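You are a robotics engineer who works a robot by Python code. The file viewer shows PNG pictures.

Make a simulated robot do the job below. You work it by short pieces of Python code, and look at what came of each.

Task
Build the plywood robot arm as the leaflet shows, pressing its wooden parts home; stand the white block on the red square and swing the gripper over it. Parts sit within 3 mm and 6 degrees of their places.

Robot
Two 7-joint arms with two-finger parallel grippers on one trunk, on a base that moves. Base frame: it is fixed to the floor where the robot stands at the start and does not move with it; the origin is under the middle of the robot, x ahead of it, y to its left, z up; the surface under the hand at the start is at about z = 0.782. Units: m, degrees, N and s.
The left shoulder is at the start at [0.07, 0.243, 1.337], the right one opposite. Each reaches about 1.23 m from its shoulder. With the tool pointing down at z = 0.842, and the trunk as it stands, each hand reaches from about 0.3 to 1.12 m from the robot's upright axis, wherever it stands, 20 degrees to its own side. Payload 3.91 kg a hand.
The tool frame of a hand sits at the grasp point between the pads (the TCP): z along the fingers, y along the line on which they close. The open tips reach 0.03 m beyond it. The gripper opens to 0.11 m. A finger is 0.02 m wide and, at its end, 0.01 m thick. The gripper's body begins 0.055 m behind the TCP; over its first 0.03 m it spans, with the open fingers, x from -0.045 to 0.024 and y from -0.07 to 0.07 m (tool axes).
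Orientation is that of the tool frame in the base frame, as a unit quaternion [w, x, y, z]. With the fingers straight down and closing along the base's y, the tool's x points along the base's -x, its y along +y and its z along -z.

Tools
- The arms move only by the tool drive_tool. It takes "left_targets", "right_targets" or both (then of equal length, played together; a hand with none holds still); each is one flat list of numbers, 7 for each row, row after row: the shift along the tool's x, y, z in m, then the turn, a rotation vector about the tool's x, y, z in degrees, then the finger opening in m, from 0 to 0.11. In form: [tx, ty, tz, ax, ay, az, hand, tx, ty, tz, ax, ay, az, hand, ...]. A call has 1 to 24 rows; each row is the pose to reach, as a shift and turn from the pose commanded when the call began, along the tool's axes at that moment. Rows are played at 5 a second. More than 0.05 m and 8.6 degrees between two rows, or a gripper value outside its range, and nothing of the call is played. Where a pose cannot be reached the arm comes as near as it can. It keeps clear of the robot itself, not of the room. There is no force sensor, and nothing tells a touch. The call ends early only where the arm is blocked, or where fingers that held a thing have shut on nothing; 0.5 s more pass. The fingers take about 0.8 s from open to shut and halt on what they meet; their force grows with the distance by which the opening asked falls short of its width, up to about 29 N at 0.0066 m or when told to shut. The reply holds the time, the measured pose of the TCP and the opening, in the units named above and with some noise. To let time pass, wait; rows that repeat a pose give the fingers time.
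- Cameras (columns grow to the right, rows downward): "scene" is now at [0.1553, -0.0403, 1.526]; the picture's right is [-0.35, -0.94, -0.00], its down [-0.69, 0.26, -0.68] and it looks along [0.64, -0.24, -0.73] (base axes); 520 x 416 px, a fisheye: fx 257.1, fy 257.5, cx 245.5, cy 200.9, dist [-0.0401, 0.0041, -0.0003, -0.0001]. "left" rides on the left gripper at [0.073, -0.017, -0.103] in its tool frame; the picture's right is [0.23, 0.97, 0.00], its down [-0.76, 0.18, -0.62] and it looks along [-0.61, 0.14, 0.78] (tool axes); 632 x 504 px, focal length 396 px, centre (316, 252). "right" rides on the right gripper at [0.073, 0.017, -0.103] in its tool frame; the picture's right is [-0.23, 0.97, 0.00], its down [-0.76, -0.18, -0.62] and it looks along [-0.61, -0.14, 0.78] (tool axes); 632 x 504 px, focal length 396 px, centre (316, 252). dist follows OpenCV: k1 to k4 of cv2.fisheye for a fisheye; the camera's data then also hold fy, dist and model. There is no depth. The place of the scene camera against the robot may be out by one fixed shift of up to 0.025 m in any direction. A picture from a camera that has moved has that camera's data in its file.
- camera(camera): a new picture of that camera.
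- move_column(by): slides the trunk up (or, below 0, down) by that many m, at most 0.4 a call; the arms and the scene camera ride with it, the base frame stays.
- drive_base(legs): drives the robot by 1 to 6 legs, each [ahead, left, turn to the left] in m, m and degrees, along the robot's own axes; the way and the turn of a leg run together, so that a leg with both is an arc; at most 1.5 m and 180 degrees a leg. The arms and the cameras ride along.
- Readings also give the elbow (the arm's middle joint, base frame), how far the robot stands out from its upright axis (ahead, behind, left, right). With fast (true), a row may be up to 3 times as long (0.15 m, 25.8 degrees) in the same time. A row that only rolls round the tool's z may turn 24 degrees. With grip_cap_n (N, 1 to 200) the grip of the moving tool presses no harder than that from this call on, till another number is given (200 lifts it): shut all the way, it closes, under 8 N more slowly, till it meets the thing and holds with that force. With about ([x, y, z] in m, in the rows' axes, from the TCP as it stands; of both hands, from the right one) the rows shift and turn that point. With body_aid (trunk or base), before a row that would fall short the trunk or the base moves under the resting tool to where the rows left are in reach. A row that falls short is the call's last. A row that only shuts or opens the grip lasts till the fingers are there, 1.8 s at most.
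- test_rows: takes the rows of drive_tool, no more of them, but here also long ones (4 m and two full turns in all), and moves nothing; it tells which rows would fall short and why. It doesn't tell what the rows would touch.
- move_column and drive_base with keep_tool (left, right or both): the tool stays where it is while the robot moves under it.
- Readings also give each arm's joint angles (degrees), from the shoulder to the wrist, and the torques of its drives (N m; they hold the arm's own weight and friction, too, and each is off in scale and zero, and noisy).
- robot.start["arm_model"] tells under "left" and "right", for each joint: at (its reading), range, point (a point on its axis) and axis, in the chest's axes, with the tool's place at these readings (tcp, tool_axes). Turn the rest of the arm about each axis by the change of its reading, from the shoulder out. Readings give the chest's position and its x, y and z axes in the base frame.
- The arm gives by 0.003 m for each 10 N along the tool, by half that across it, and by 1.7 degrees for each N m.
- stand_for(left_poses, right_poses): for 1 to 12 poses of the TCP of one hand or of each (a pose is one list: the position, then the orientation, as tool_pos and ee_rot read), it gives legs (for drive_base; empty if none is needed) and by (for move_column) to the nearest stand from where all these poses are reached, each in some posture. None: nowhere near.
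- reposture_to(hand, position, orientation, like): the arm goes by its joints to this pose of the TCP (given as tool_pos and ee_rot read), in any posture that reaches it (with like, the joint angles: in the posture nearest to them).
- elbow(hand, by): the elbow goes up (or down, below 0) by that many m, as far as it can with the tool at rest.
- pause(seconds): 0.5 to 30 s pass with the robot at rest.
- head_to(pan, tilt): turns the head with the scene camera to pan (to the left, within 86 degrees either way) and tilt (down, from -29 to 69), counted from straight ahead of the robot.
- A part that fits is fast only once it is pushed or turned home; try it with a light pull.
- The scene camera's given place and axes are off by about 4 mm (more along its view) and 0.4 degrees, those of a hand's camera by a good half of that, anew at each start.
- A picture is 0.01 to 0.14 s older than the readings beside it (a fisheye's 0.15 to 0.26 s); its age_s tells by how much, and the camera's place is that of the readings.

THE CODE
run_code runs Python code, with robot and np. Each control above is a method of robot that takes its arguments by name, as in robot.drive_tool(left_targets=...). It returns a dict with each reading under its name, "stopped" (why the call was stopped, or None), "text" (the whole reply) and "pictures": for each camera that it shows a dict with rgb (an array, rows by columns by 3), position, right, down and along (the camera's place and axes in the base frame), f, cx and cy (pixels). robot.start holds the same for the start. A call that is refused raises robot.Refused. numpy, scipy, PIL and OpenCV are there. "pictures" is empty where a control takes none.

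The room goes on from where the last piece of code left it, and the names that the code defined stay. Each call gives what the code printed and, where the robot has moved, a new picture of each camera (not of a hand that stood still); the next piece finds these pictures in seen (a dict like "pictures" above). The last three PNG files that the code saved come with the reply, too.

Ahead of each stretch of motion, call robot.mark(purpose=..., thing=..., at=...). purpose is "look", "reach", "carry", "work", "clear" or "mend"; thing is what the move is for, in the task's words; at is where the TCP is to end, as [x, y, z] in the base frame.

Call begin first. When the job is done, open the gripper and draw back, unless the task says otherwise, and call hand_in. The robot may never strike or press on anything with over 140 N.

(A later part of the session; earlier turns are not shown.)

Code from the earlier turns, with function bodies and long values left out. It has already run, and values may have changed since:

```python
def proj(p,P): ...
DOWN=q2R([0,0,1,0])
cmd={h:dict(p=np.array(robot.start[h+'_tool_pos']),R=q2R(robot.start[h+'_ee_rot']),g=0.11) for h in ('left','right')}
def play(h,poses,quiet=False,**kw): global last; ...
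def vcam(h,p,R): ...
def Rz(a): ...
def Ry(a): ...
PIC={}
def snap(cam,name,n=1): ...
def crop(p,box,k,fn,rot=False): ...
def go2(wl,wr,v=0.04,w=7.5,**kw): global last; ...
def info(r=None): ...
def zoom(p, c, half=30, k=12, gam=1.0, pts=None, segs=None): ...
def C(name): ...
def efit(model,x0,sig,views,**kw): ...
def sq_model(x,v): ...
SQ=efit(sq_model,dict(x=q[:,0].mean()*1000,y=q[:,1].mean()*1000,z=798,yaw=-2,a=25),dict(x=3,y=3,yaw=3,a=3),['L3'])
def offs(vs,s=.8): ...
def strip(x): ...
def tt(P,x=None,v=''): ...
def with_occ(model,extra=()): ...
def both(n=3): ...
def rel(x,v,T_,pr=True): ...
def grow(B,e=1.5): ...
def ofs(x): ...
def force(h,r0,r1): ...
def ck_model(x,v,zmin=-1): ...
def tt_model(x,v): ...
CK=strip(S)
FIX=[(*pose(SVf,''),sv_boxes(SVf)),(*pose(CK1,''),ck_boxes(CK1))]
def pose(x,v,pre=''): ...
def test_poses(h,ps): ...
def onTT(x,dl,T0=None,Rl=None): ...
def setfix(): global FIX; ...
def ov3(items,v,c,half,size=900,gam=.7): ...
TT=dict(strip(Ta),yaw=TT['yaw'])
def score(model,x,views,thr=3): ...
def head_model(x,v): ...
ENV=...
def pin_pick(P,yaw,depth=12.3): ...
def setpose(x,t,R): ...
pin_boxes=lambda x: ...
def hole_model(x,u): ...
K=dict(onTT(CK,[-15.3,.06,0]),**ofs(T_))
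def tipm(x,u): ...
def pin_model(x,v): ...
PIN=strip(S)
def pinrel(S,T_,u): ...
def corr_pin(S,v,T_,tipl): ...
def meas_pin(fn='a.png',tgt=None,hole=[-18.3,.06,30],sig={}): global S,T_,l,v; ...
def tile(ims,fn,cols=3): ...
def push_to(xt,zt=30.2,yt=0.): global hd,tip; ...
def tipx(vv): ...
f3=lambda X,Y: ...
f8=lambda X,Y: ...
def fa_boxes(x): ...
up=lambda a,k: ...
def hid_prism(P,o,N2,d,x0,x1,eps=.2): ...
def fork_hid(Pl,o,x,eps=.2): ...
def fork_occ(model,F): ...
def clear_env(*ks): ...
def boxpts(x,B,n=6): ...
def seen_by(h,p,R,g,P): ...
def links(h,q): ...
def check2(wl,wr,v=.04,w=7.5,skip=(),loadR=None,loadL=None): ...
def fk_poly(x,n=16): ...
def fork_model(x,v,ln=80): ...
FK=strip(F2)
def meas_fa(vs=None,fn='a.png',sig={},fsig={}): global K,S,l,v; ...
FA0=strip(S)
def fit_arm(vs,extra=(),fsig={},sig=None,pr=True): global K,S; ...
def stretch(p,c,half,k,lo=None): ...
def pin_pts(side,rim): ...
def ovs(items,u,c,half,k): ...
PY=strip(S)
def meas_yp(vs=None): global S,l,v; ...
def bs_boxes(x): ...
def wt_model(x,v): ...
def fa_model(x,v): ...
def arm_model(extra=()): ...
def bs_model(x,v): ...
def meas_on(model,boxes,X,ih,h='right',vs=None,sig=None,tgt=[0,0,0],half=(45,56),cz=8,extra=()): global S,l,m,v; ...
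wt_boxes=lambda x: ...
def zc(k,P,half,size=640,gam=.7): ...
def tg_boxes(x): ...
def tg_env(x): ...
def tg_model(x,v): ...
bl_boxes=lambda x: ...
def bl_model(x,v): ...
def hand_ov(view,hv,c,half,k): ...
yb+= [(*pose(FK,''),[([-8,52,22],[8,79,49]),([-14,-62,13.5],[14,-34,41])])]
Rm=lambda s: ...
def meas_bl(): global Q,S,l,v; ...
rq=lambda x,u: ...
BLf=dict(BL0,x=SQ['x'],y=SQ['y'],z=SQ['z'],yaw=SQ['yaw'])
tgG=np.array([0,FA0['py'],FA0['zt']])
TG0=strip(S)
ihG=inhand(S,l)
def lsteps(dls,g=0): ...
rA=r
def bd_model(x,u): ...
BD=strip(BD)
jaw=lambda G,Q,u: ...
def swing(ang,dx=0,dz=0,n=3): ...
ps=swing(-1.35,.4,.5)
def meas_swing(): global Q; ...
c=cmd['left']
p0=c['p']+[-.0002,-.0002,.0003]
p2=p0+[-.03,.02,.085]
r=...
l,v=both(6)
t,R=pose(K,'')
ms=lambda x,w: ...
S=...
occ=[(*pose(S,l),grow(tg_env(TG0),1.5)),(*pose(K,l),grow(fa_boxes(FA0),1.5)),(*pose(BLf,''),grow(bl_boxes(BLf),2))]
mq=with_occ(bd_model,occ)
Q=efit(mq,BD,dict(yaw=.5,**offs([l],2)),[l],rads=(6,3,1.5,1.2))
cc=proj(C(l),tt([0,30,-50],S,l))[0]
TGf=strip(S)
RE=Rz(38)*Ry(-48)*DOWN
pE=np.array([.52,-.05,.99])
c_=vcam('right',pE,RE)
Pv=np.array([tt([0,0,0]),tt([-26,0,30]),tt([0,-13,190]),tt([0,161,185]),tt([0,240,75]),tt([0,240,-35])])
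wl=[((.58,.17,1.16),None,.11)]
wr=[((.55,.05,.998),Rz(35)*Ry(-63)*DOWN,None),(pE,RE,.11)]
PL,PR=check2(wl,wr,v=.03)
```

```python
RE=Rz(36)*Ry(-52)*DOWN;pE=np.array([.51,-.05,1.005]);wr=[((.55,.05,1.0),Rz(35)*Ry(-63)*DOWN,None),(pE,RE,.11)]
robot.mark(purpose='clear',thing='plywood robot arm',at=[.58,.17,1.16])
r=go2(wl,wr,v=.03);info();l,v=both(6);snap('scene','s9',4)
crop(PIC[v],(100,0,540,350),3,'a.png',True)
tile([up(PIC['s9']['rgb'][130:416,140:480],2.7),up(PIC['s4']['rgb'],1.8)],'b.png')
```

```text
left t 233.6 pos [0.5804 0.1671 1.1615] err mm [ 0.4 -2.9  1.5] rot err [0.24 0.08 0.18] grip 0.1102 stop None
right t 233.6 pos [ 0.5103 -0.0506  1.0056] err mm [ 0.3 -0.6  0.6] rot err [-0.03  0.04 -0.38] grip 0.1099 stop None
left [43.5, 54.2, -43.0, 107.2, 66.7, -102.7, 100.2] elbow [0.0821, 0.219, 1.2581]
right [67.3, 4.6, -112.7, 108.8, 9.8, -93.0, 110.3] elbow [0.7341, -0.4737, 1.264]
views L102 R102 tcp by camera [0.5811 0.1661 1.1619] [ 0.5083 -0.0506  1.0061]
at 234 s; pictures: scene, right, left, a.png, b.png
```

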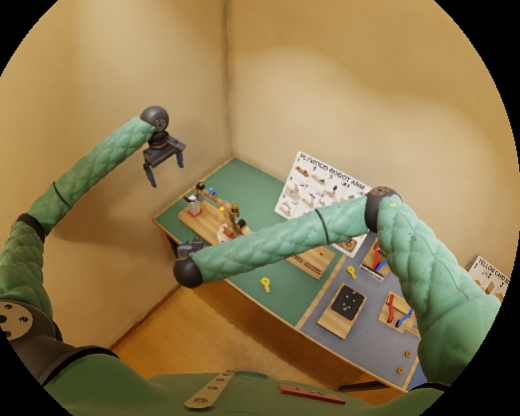

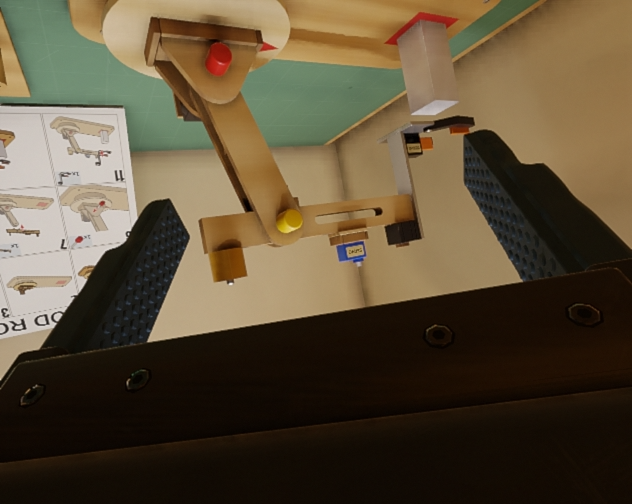

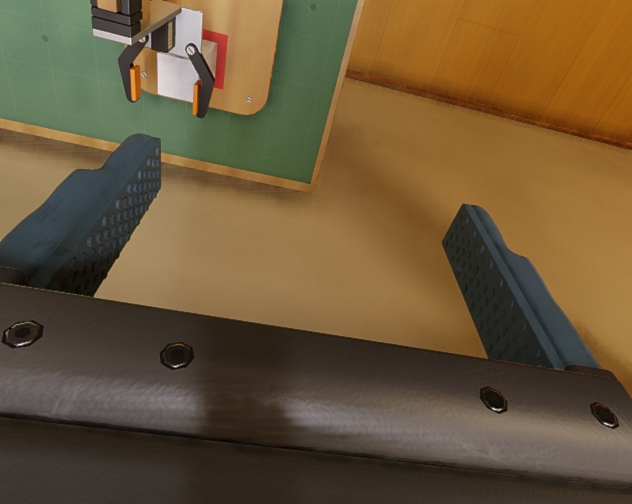

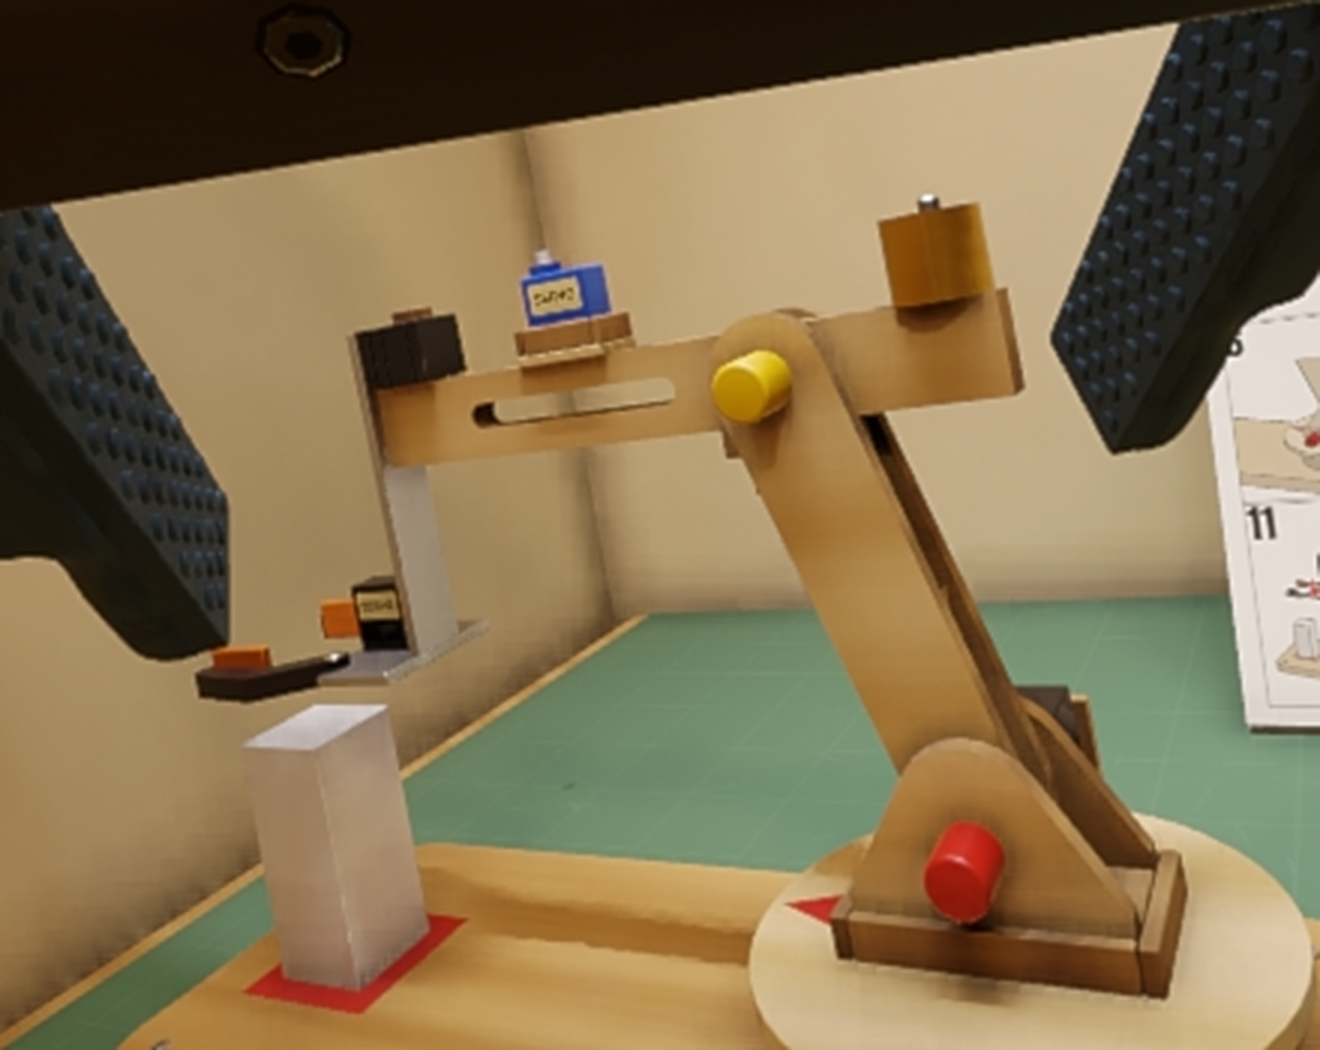

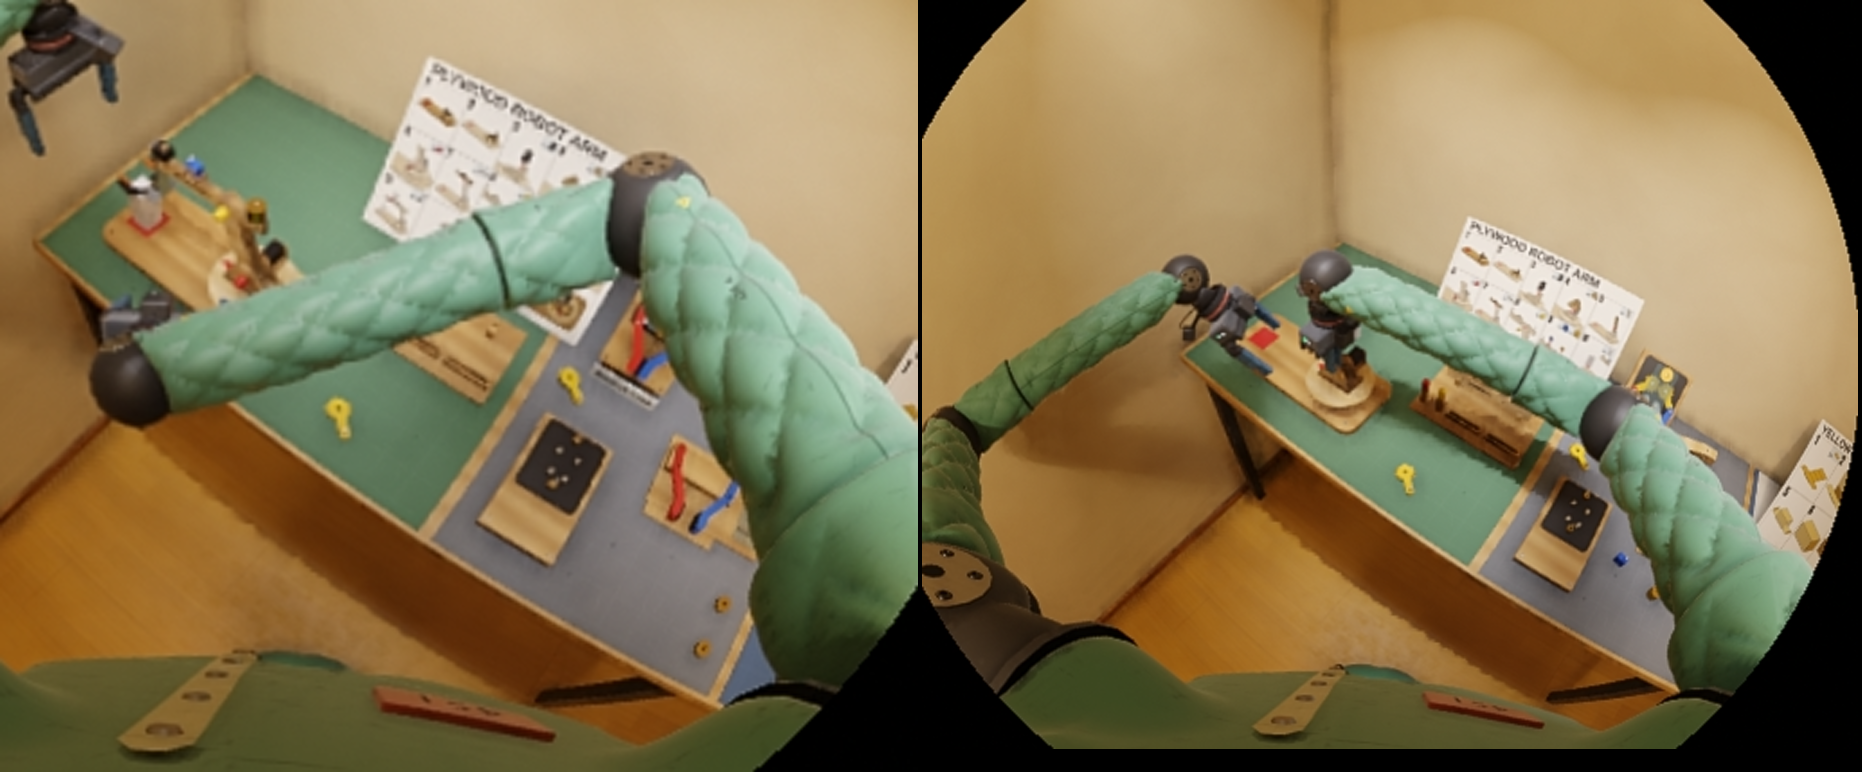

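```python
OV=[0,-.5,-.5];m=fit_arm((v,),yb+[(*pose(TGf,''),grow(tg_boxes(TG0),1.5))]);t,R=pose(K,'')
mh=with_occ(head_model)
Y=efit(mh,dict(setpose(PY,t+R.apply([-11.8,0,-.4]),R*PY['RB']),**ofs(K)),dict(x=1.5,y=.2,z=.3),(v,),rads=(3,1.5,1.2),thr=1.5,pr=False);print('yellow head base (plate at -11.65)',pinrel(Y,K,v)[1].round(2))
Kc=efit(with_occ(lambda x,u:ck_model(x,u,13)),dict(onTT(CK,[-15.3,.06,0]),**ofs(K)),offs([v],1),[v],rads=(4,2,1.5),thr=1.5,pr=False);T_=dict(strip(TT),**ofs(Kc));t0,R0_=pose(strip(TT),'')
Rd=efit(mh,dict(setpose(PIN,t0+R0_.apply([-18.4,0,29.7]),R0_*PIN['RB']),**ofs(Kc)),dict(x=1.5,y=.2,z=.3),(v,),rads=(3,1.5,1.2),thr=1.5,pr=False);print('red head base (cheek at -18.3)',pinrel(Rd,T_,v)[1].round(2))
vs=['L101',l,v];G=efit(with_occ(tg_model),dict(TGf,**ofs(K),oyL101=-.86,ozL101=1.17),offs(vs,1.5),vs,rads=(5,3,1.5,1.2),thr=1.5,pr=False)
mb_=with_occ(bl_model,[(*pose(TGf,''),grow(tg_env(TG0),1.5))]);B=efit(mb_,dict(BLf,**ofs(G)),dict(x=3,y=3,z=2,yaw=1),vs,rads=(5,3,1.5,1.2),pr=False)
print('jaw centre against the block',jaw(G,B,v).round(2),score(mb_,B,vs))
mq=with_occ(sq_model,[(*pose(strip(B),''),grow(bl_boxes(B),1.5)),(*pose(TGf,''),grow(tg_env(TG0),1.5))]);Q=efit(mq,dict(SQ,z=B['z'],**ofs(G)),dict(x=3,y=3,z=.5,yaw=1),vs[1:],rads=(5,3,1.5,1.2),pr=False);rel(B,v,Q)
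tile([ov3([(mh,Rd)],v,(215,65),50,600),zoom(PIC['L51'],(345,120),60,5,.7),ov3([(mb_,B),(mq,Q)],l,(180,60),60,600)],'a.png')
```

```text
yaw=-1.26(0.26) rx=-0.11(0.06) oxR102=1.63(0.59) oyR102=1.27(0.25) ozR102=-0.49(0.09)
{'R102': (323, 0.13)}
arm score [0.87]
yellow head base (plate at -11.65) [-12.09  -0.01  -0.42]
red head base (cheek at -18.3) [-19.48   0.11  29.82]
jaw centre against the block [  1.38   0.71 111.07] [1.0, 0.96, 0.96]
R102 rel mm [0.27 0.26 0.53] rx ry yaw [ 0.    0.   -0.35]
at 234 s; pictures: a.png
```

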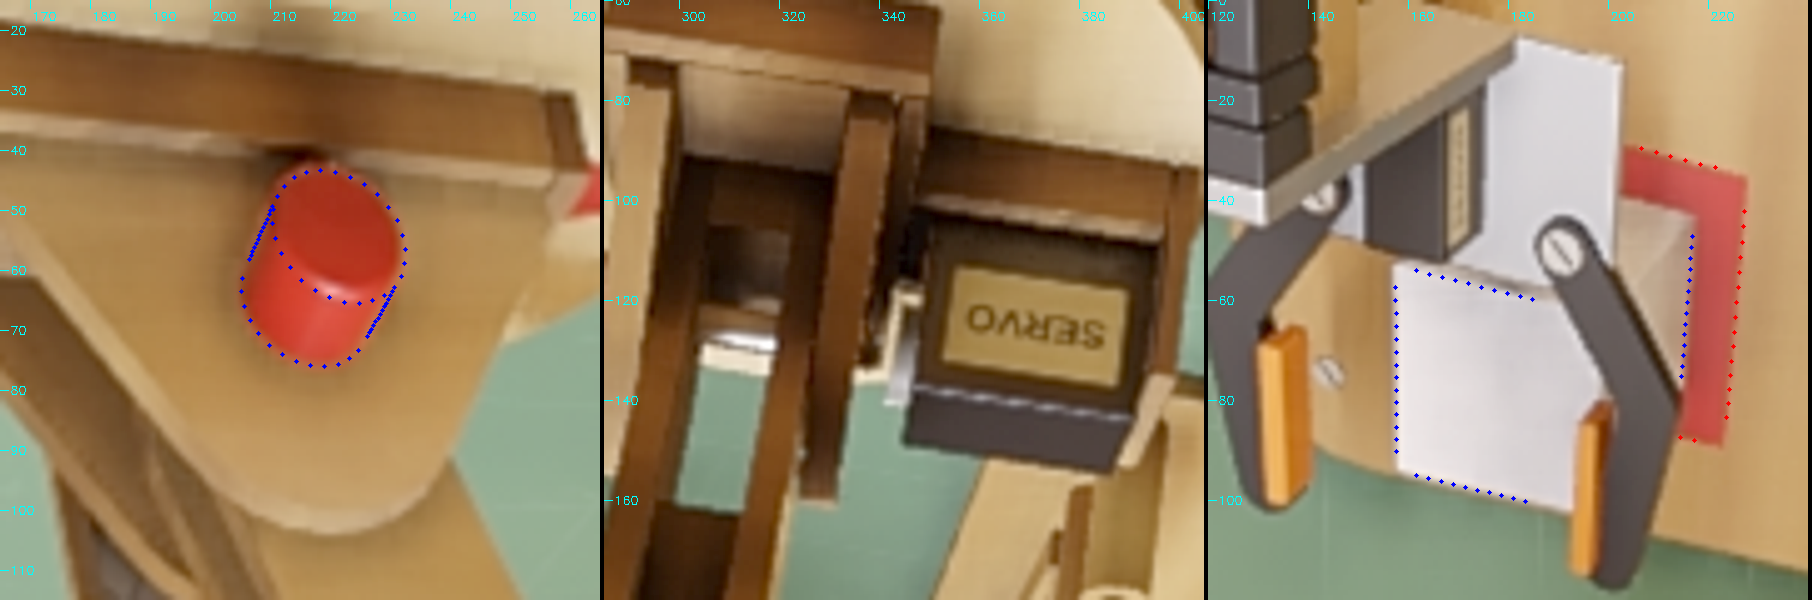

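```python
ims=[]
for u,yw in(('R51',.65),('R72',.3),('R79',.15),('R86',.2),('R102',-1.25)):
    T0=dict(strip(TT),yaw=yw);t0,R0_=pose(T0,'');hb_=[(t0,R0_,[([-36,-9,21],[-18.5,9,39]),([-30,10,100],[14,55,170]),([-7,-30,135],[7,180,165])])]
    mk_=with_occ(lambda x,w:ck_model(x,w,13),hb_)
    def mm(x,w):
        a=mk_(dict(onTT(CK,[-15.3,.06,0],T0),**ofs(x)),w);b=with_occ(tt_model,hb_+FIX)(x,w);return tuple(np.concatenate([i,j]) for i,j in zip(a,b))
    T_=efit(mm,T0,offs([u],2),[u],rads=(6,3,1.5,1.2),thr=1.5,pr=False)
    Rd=efit(mh,dict(setpose(dict(PIN,r=8,h=15.8),t0+R0_.apply([-18.6,0,29.7]),R0_*PIN['RB']),**ofs(T_)),dict(x=2,y=.2,z=.15),(u,),rads=(4,2,1.2),thr=1.5,pr=False)
    print(u,pinrel(Rd,T_,u)[1].round(2),score(mm,T_,[u],1.5),score(mh,Rd,[u],1.5));ims.append(ov3([(mh,Rd),(mm,T_)],u,proj(C(u),tt([-22,0,30],T_,u))[0],37,600))
tile(ims,'a.png')
```

```text
R51 [-19.17  -0.17  29.65] [0.83] [0.77]
R72 [-18.6  -0.   29.7] [0.91] [0.0]
R79 [-19.07   0.08  29.68] [0.93] [0.67]
R86 [-18.84   0.04  29.69] [0.9] [0.67]
R102 [-19.79  -0.08  29.68] [0.92] [0.75]
at 234 s; pictures: a.png
```

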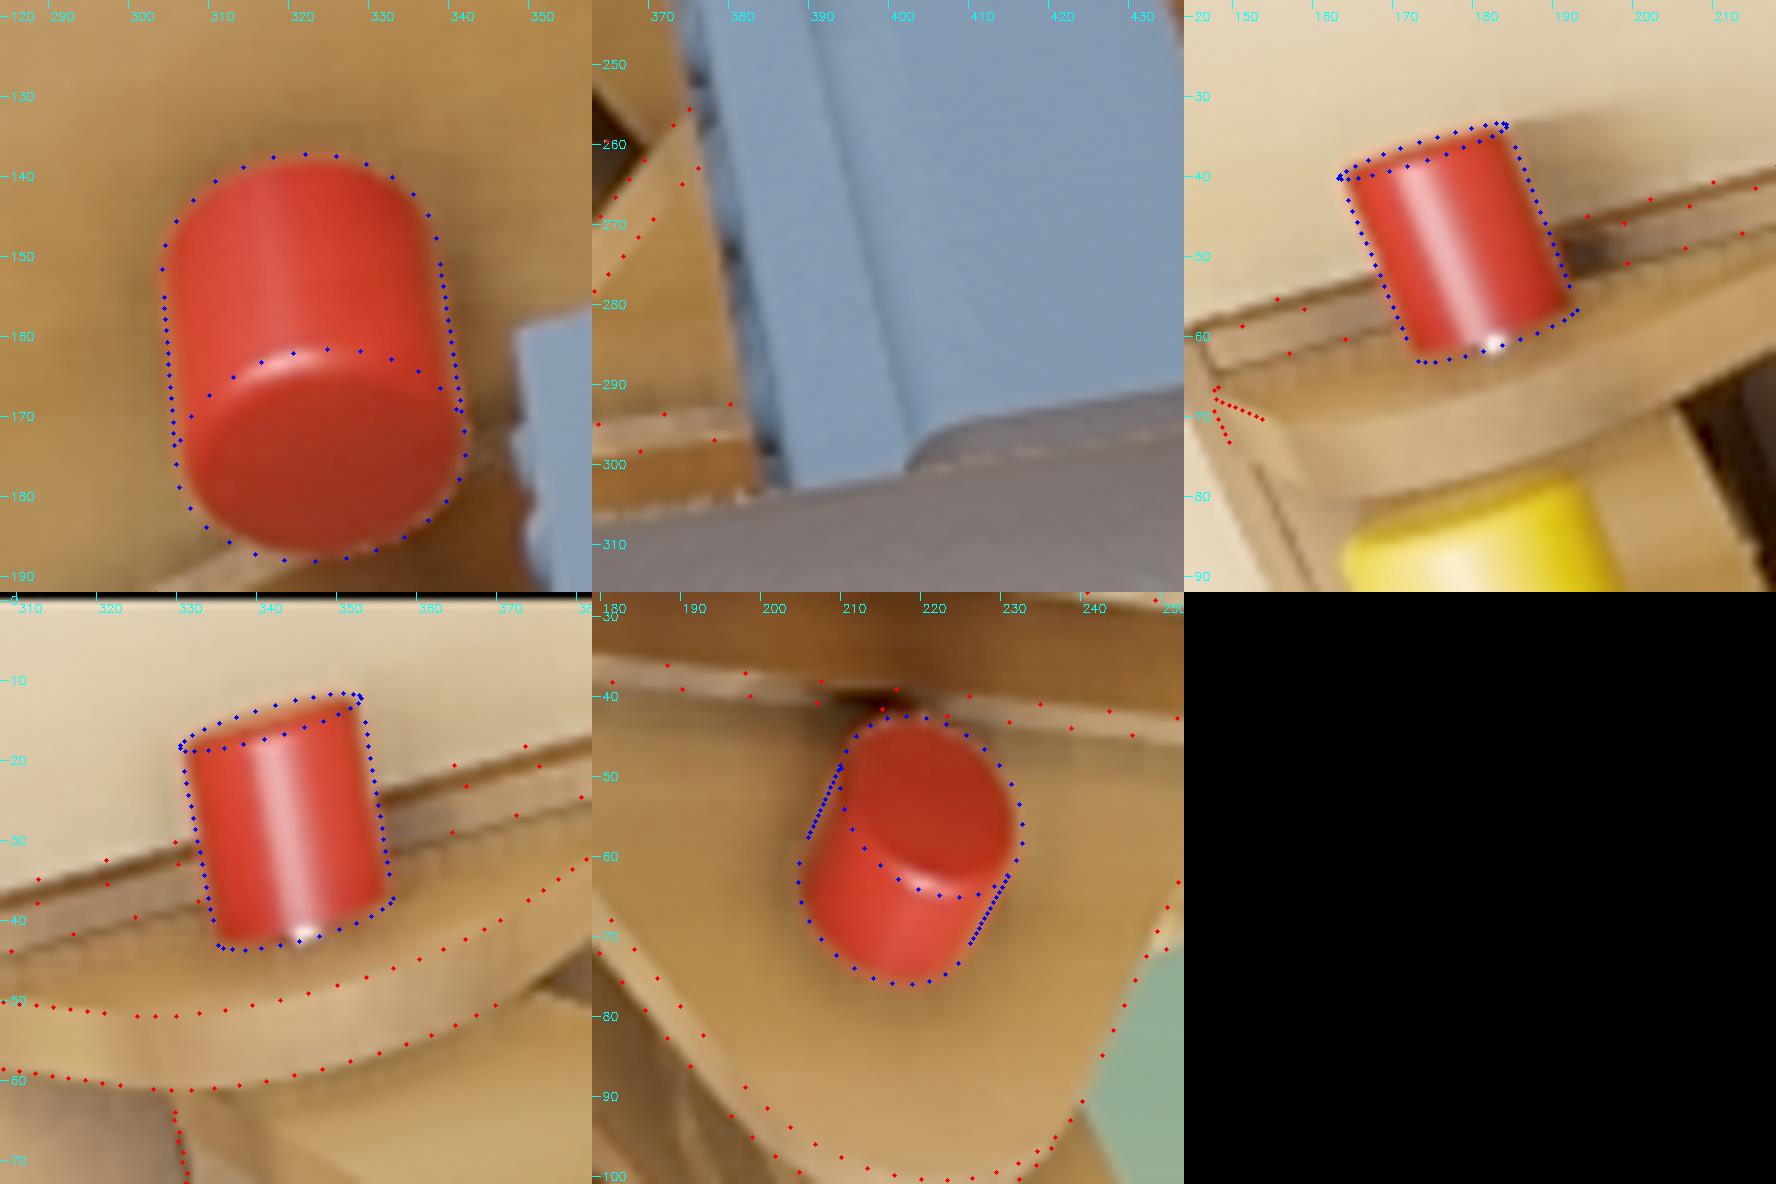

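Request:
hand_in()

```text
Handed in.
```

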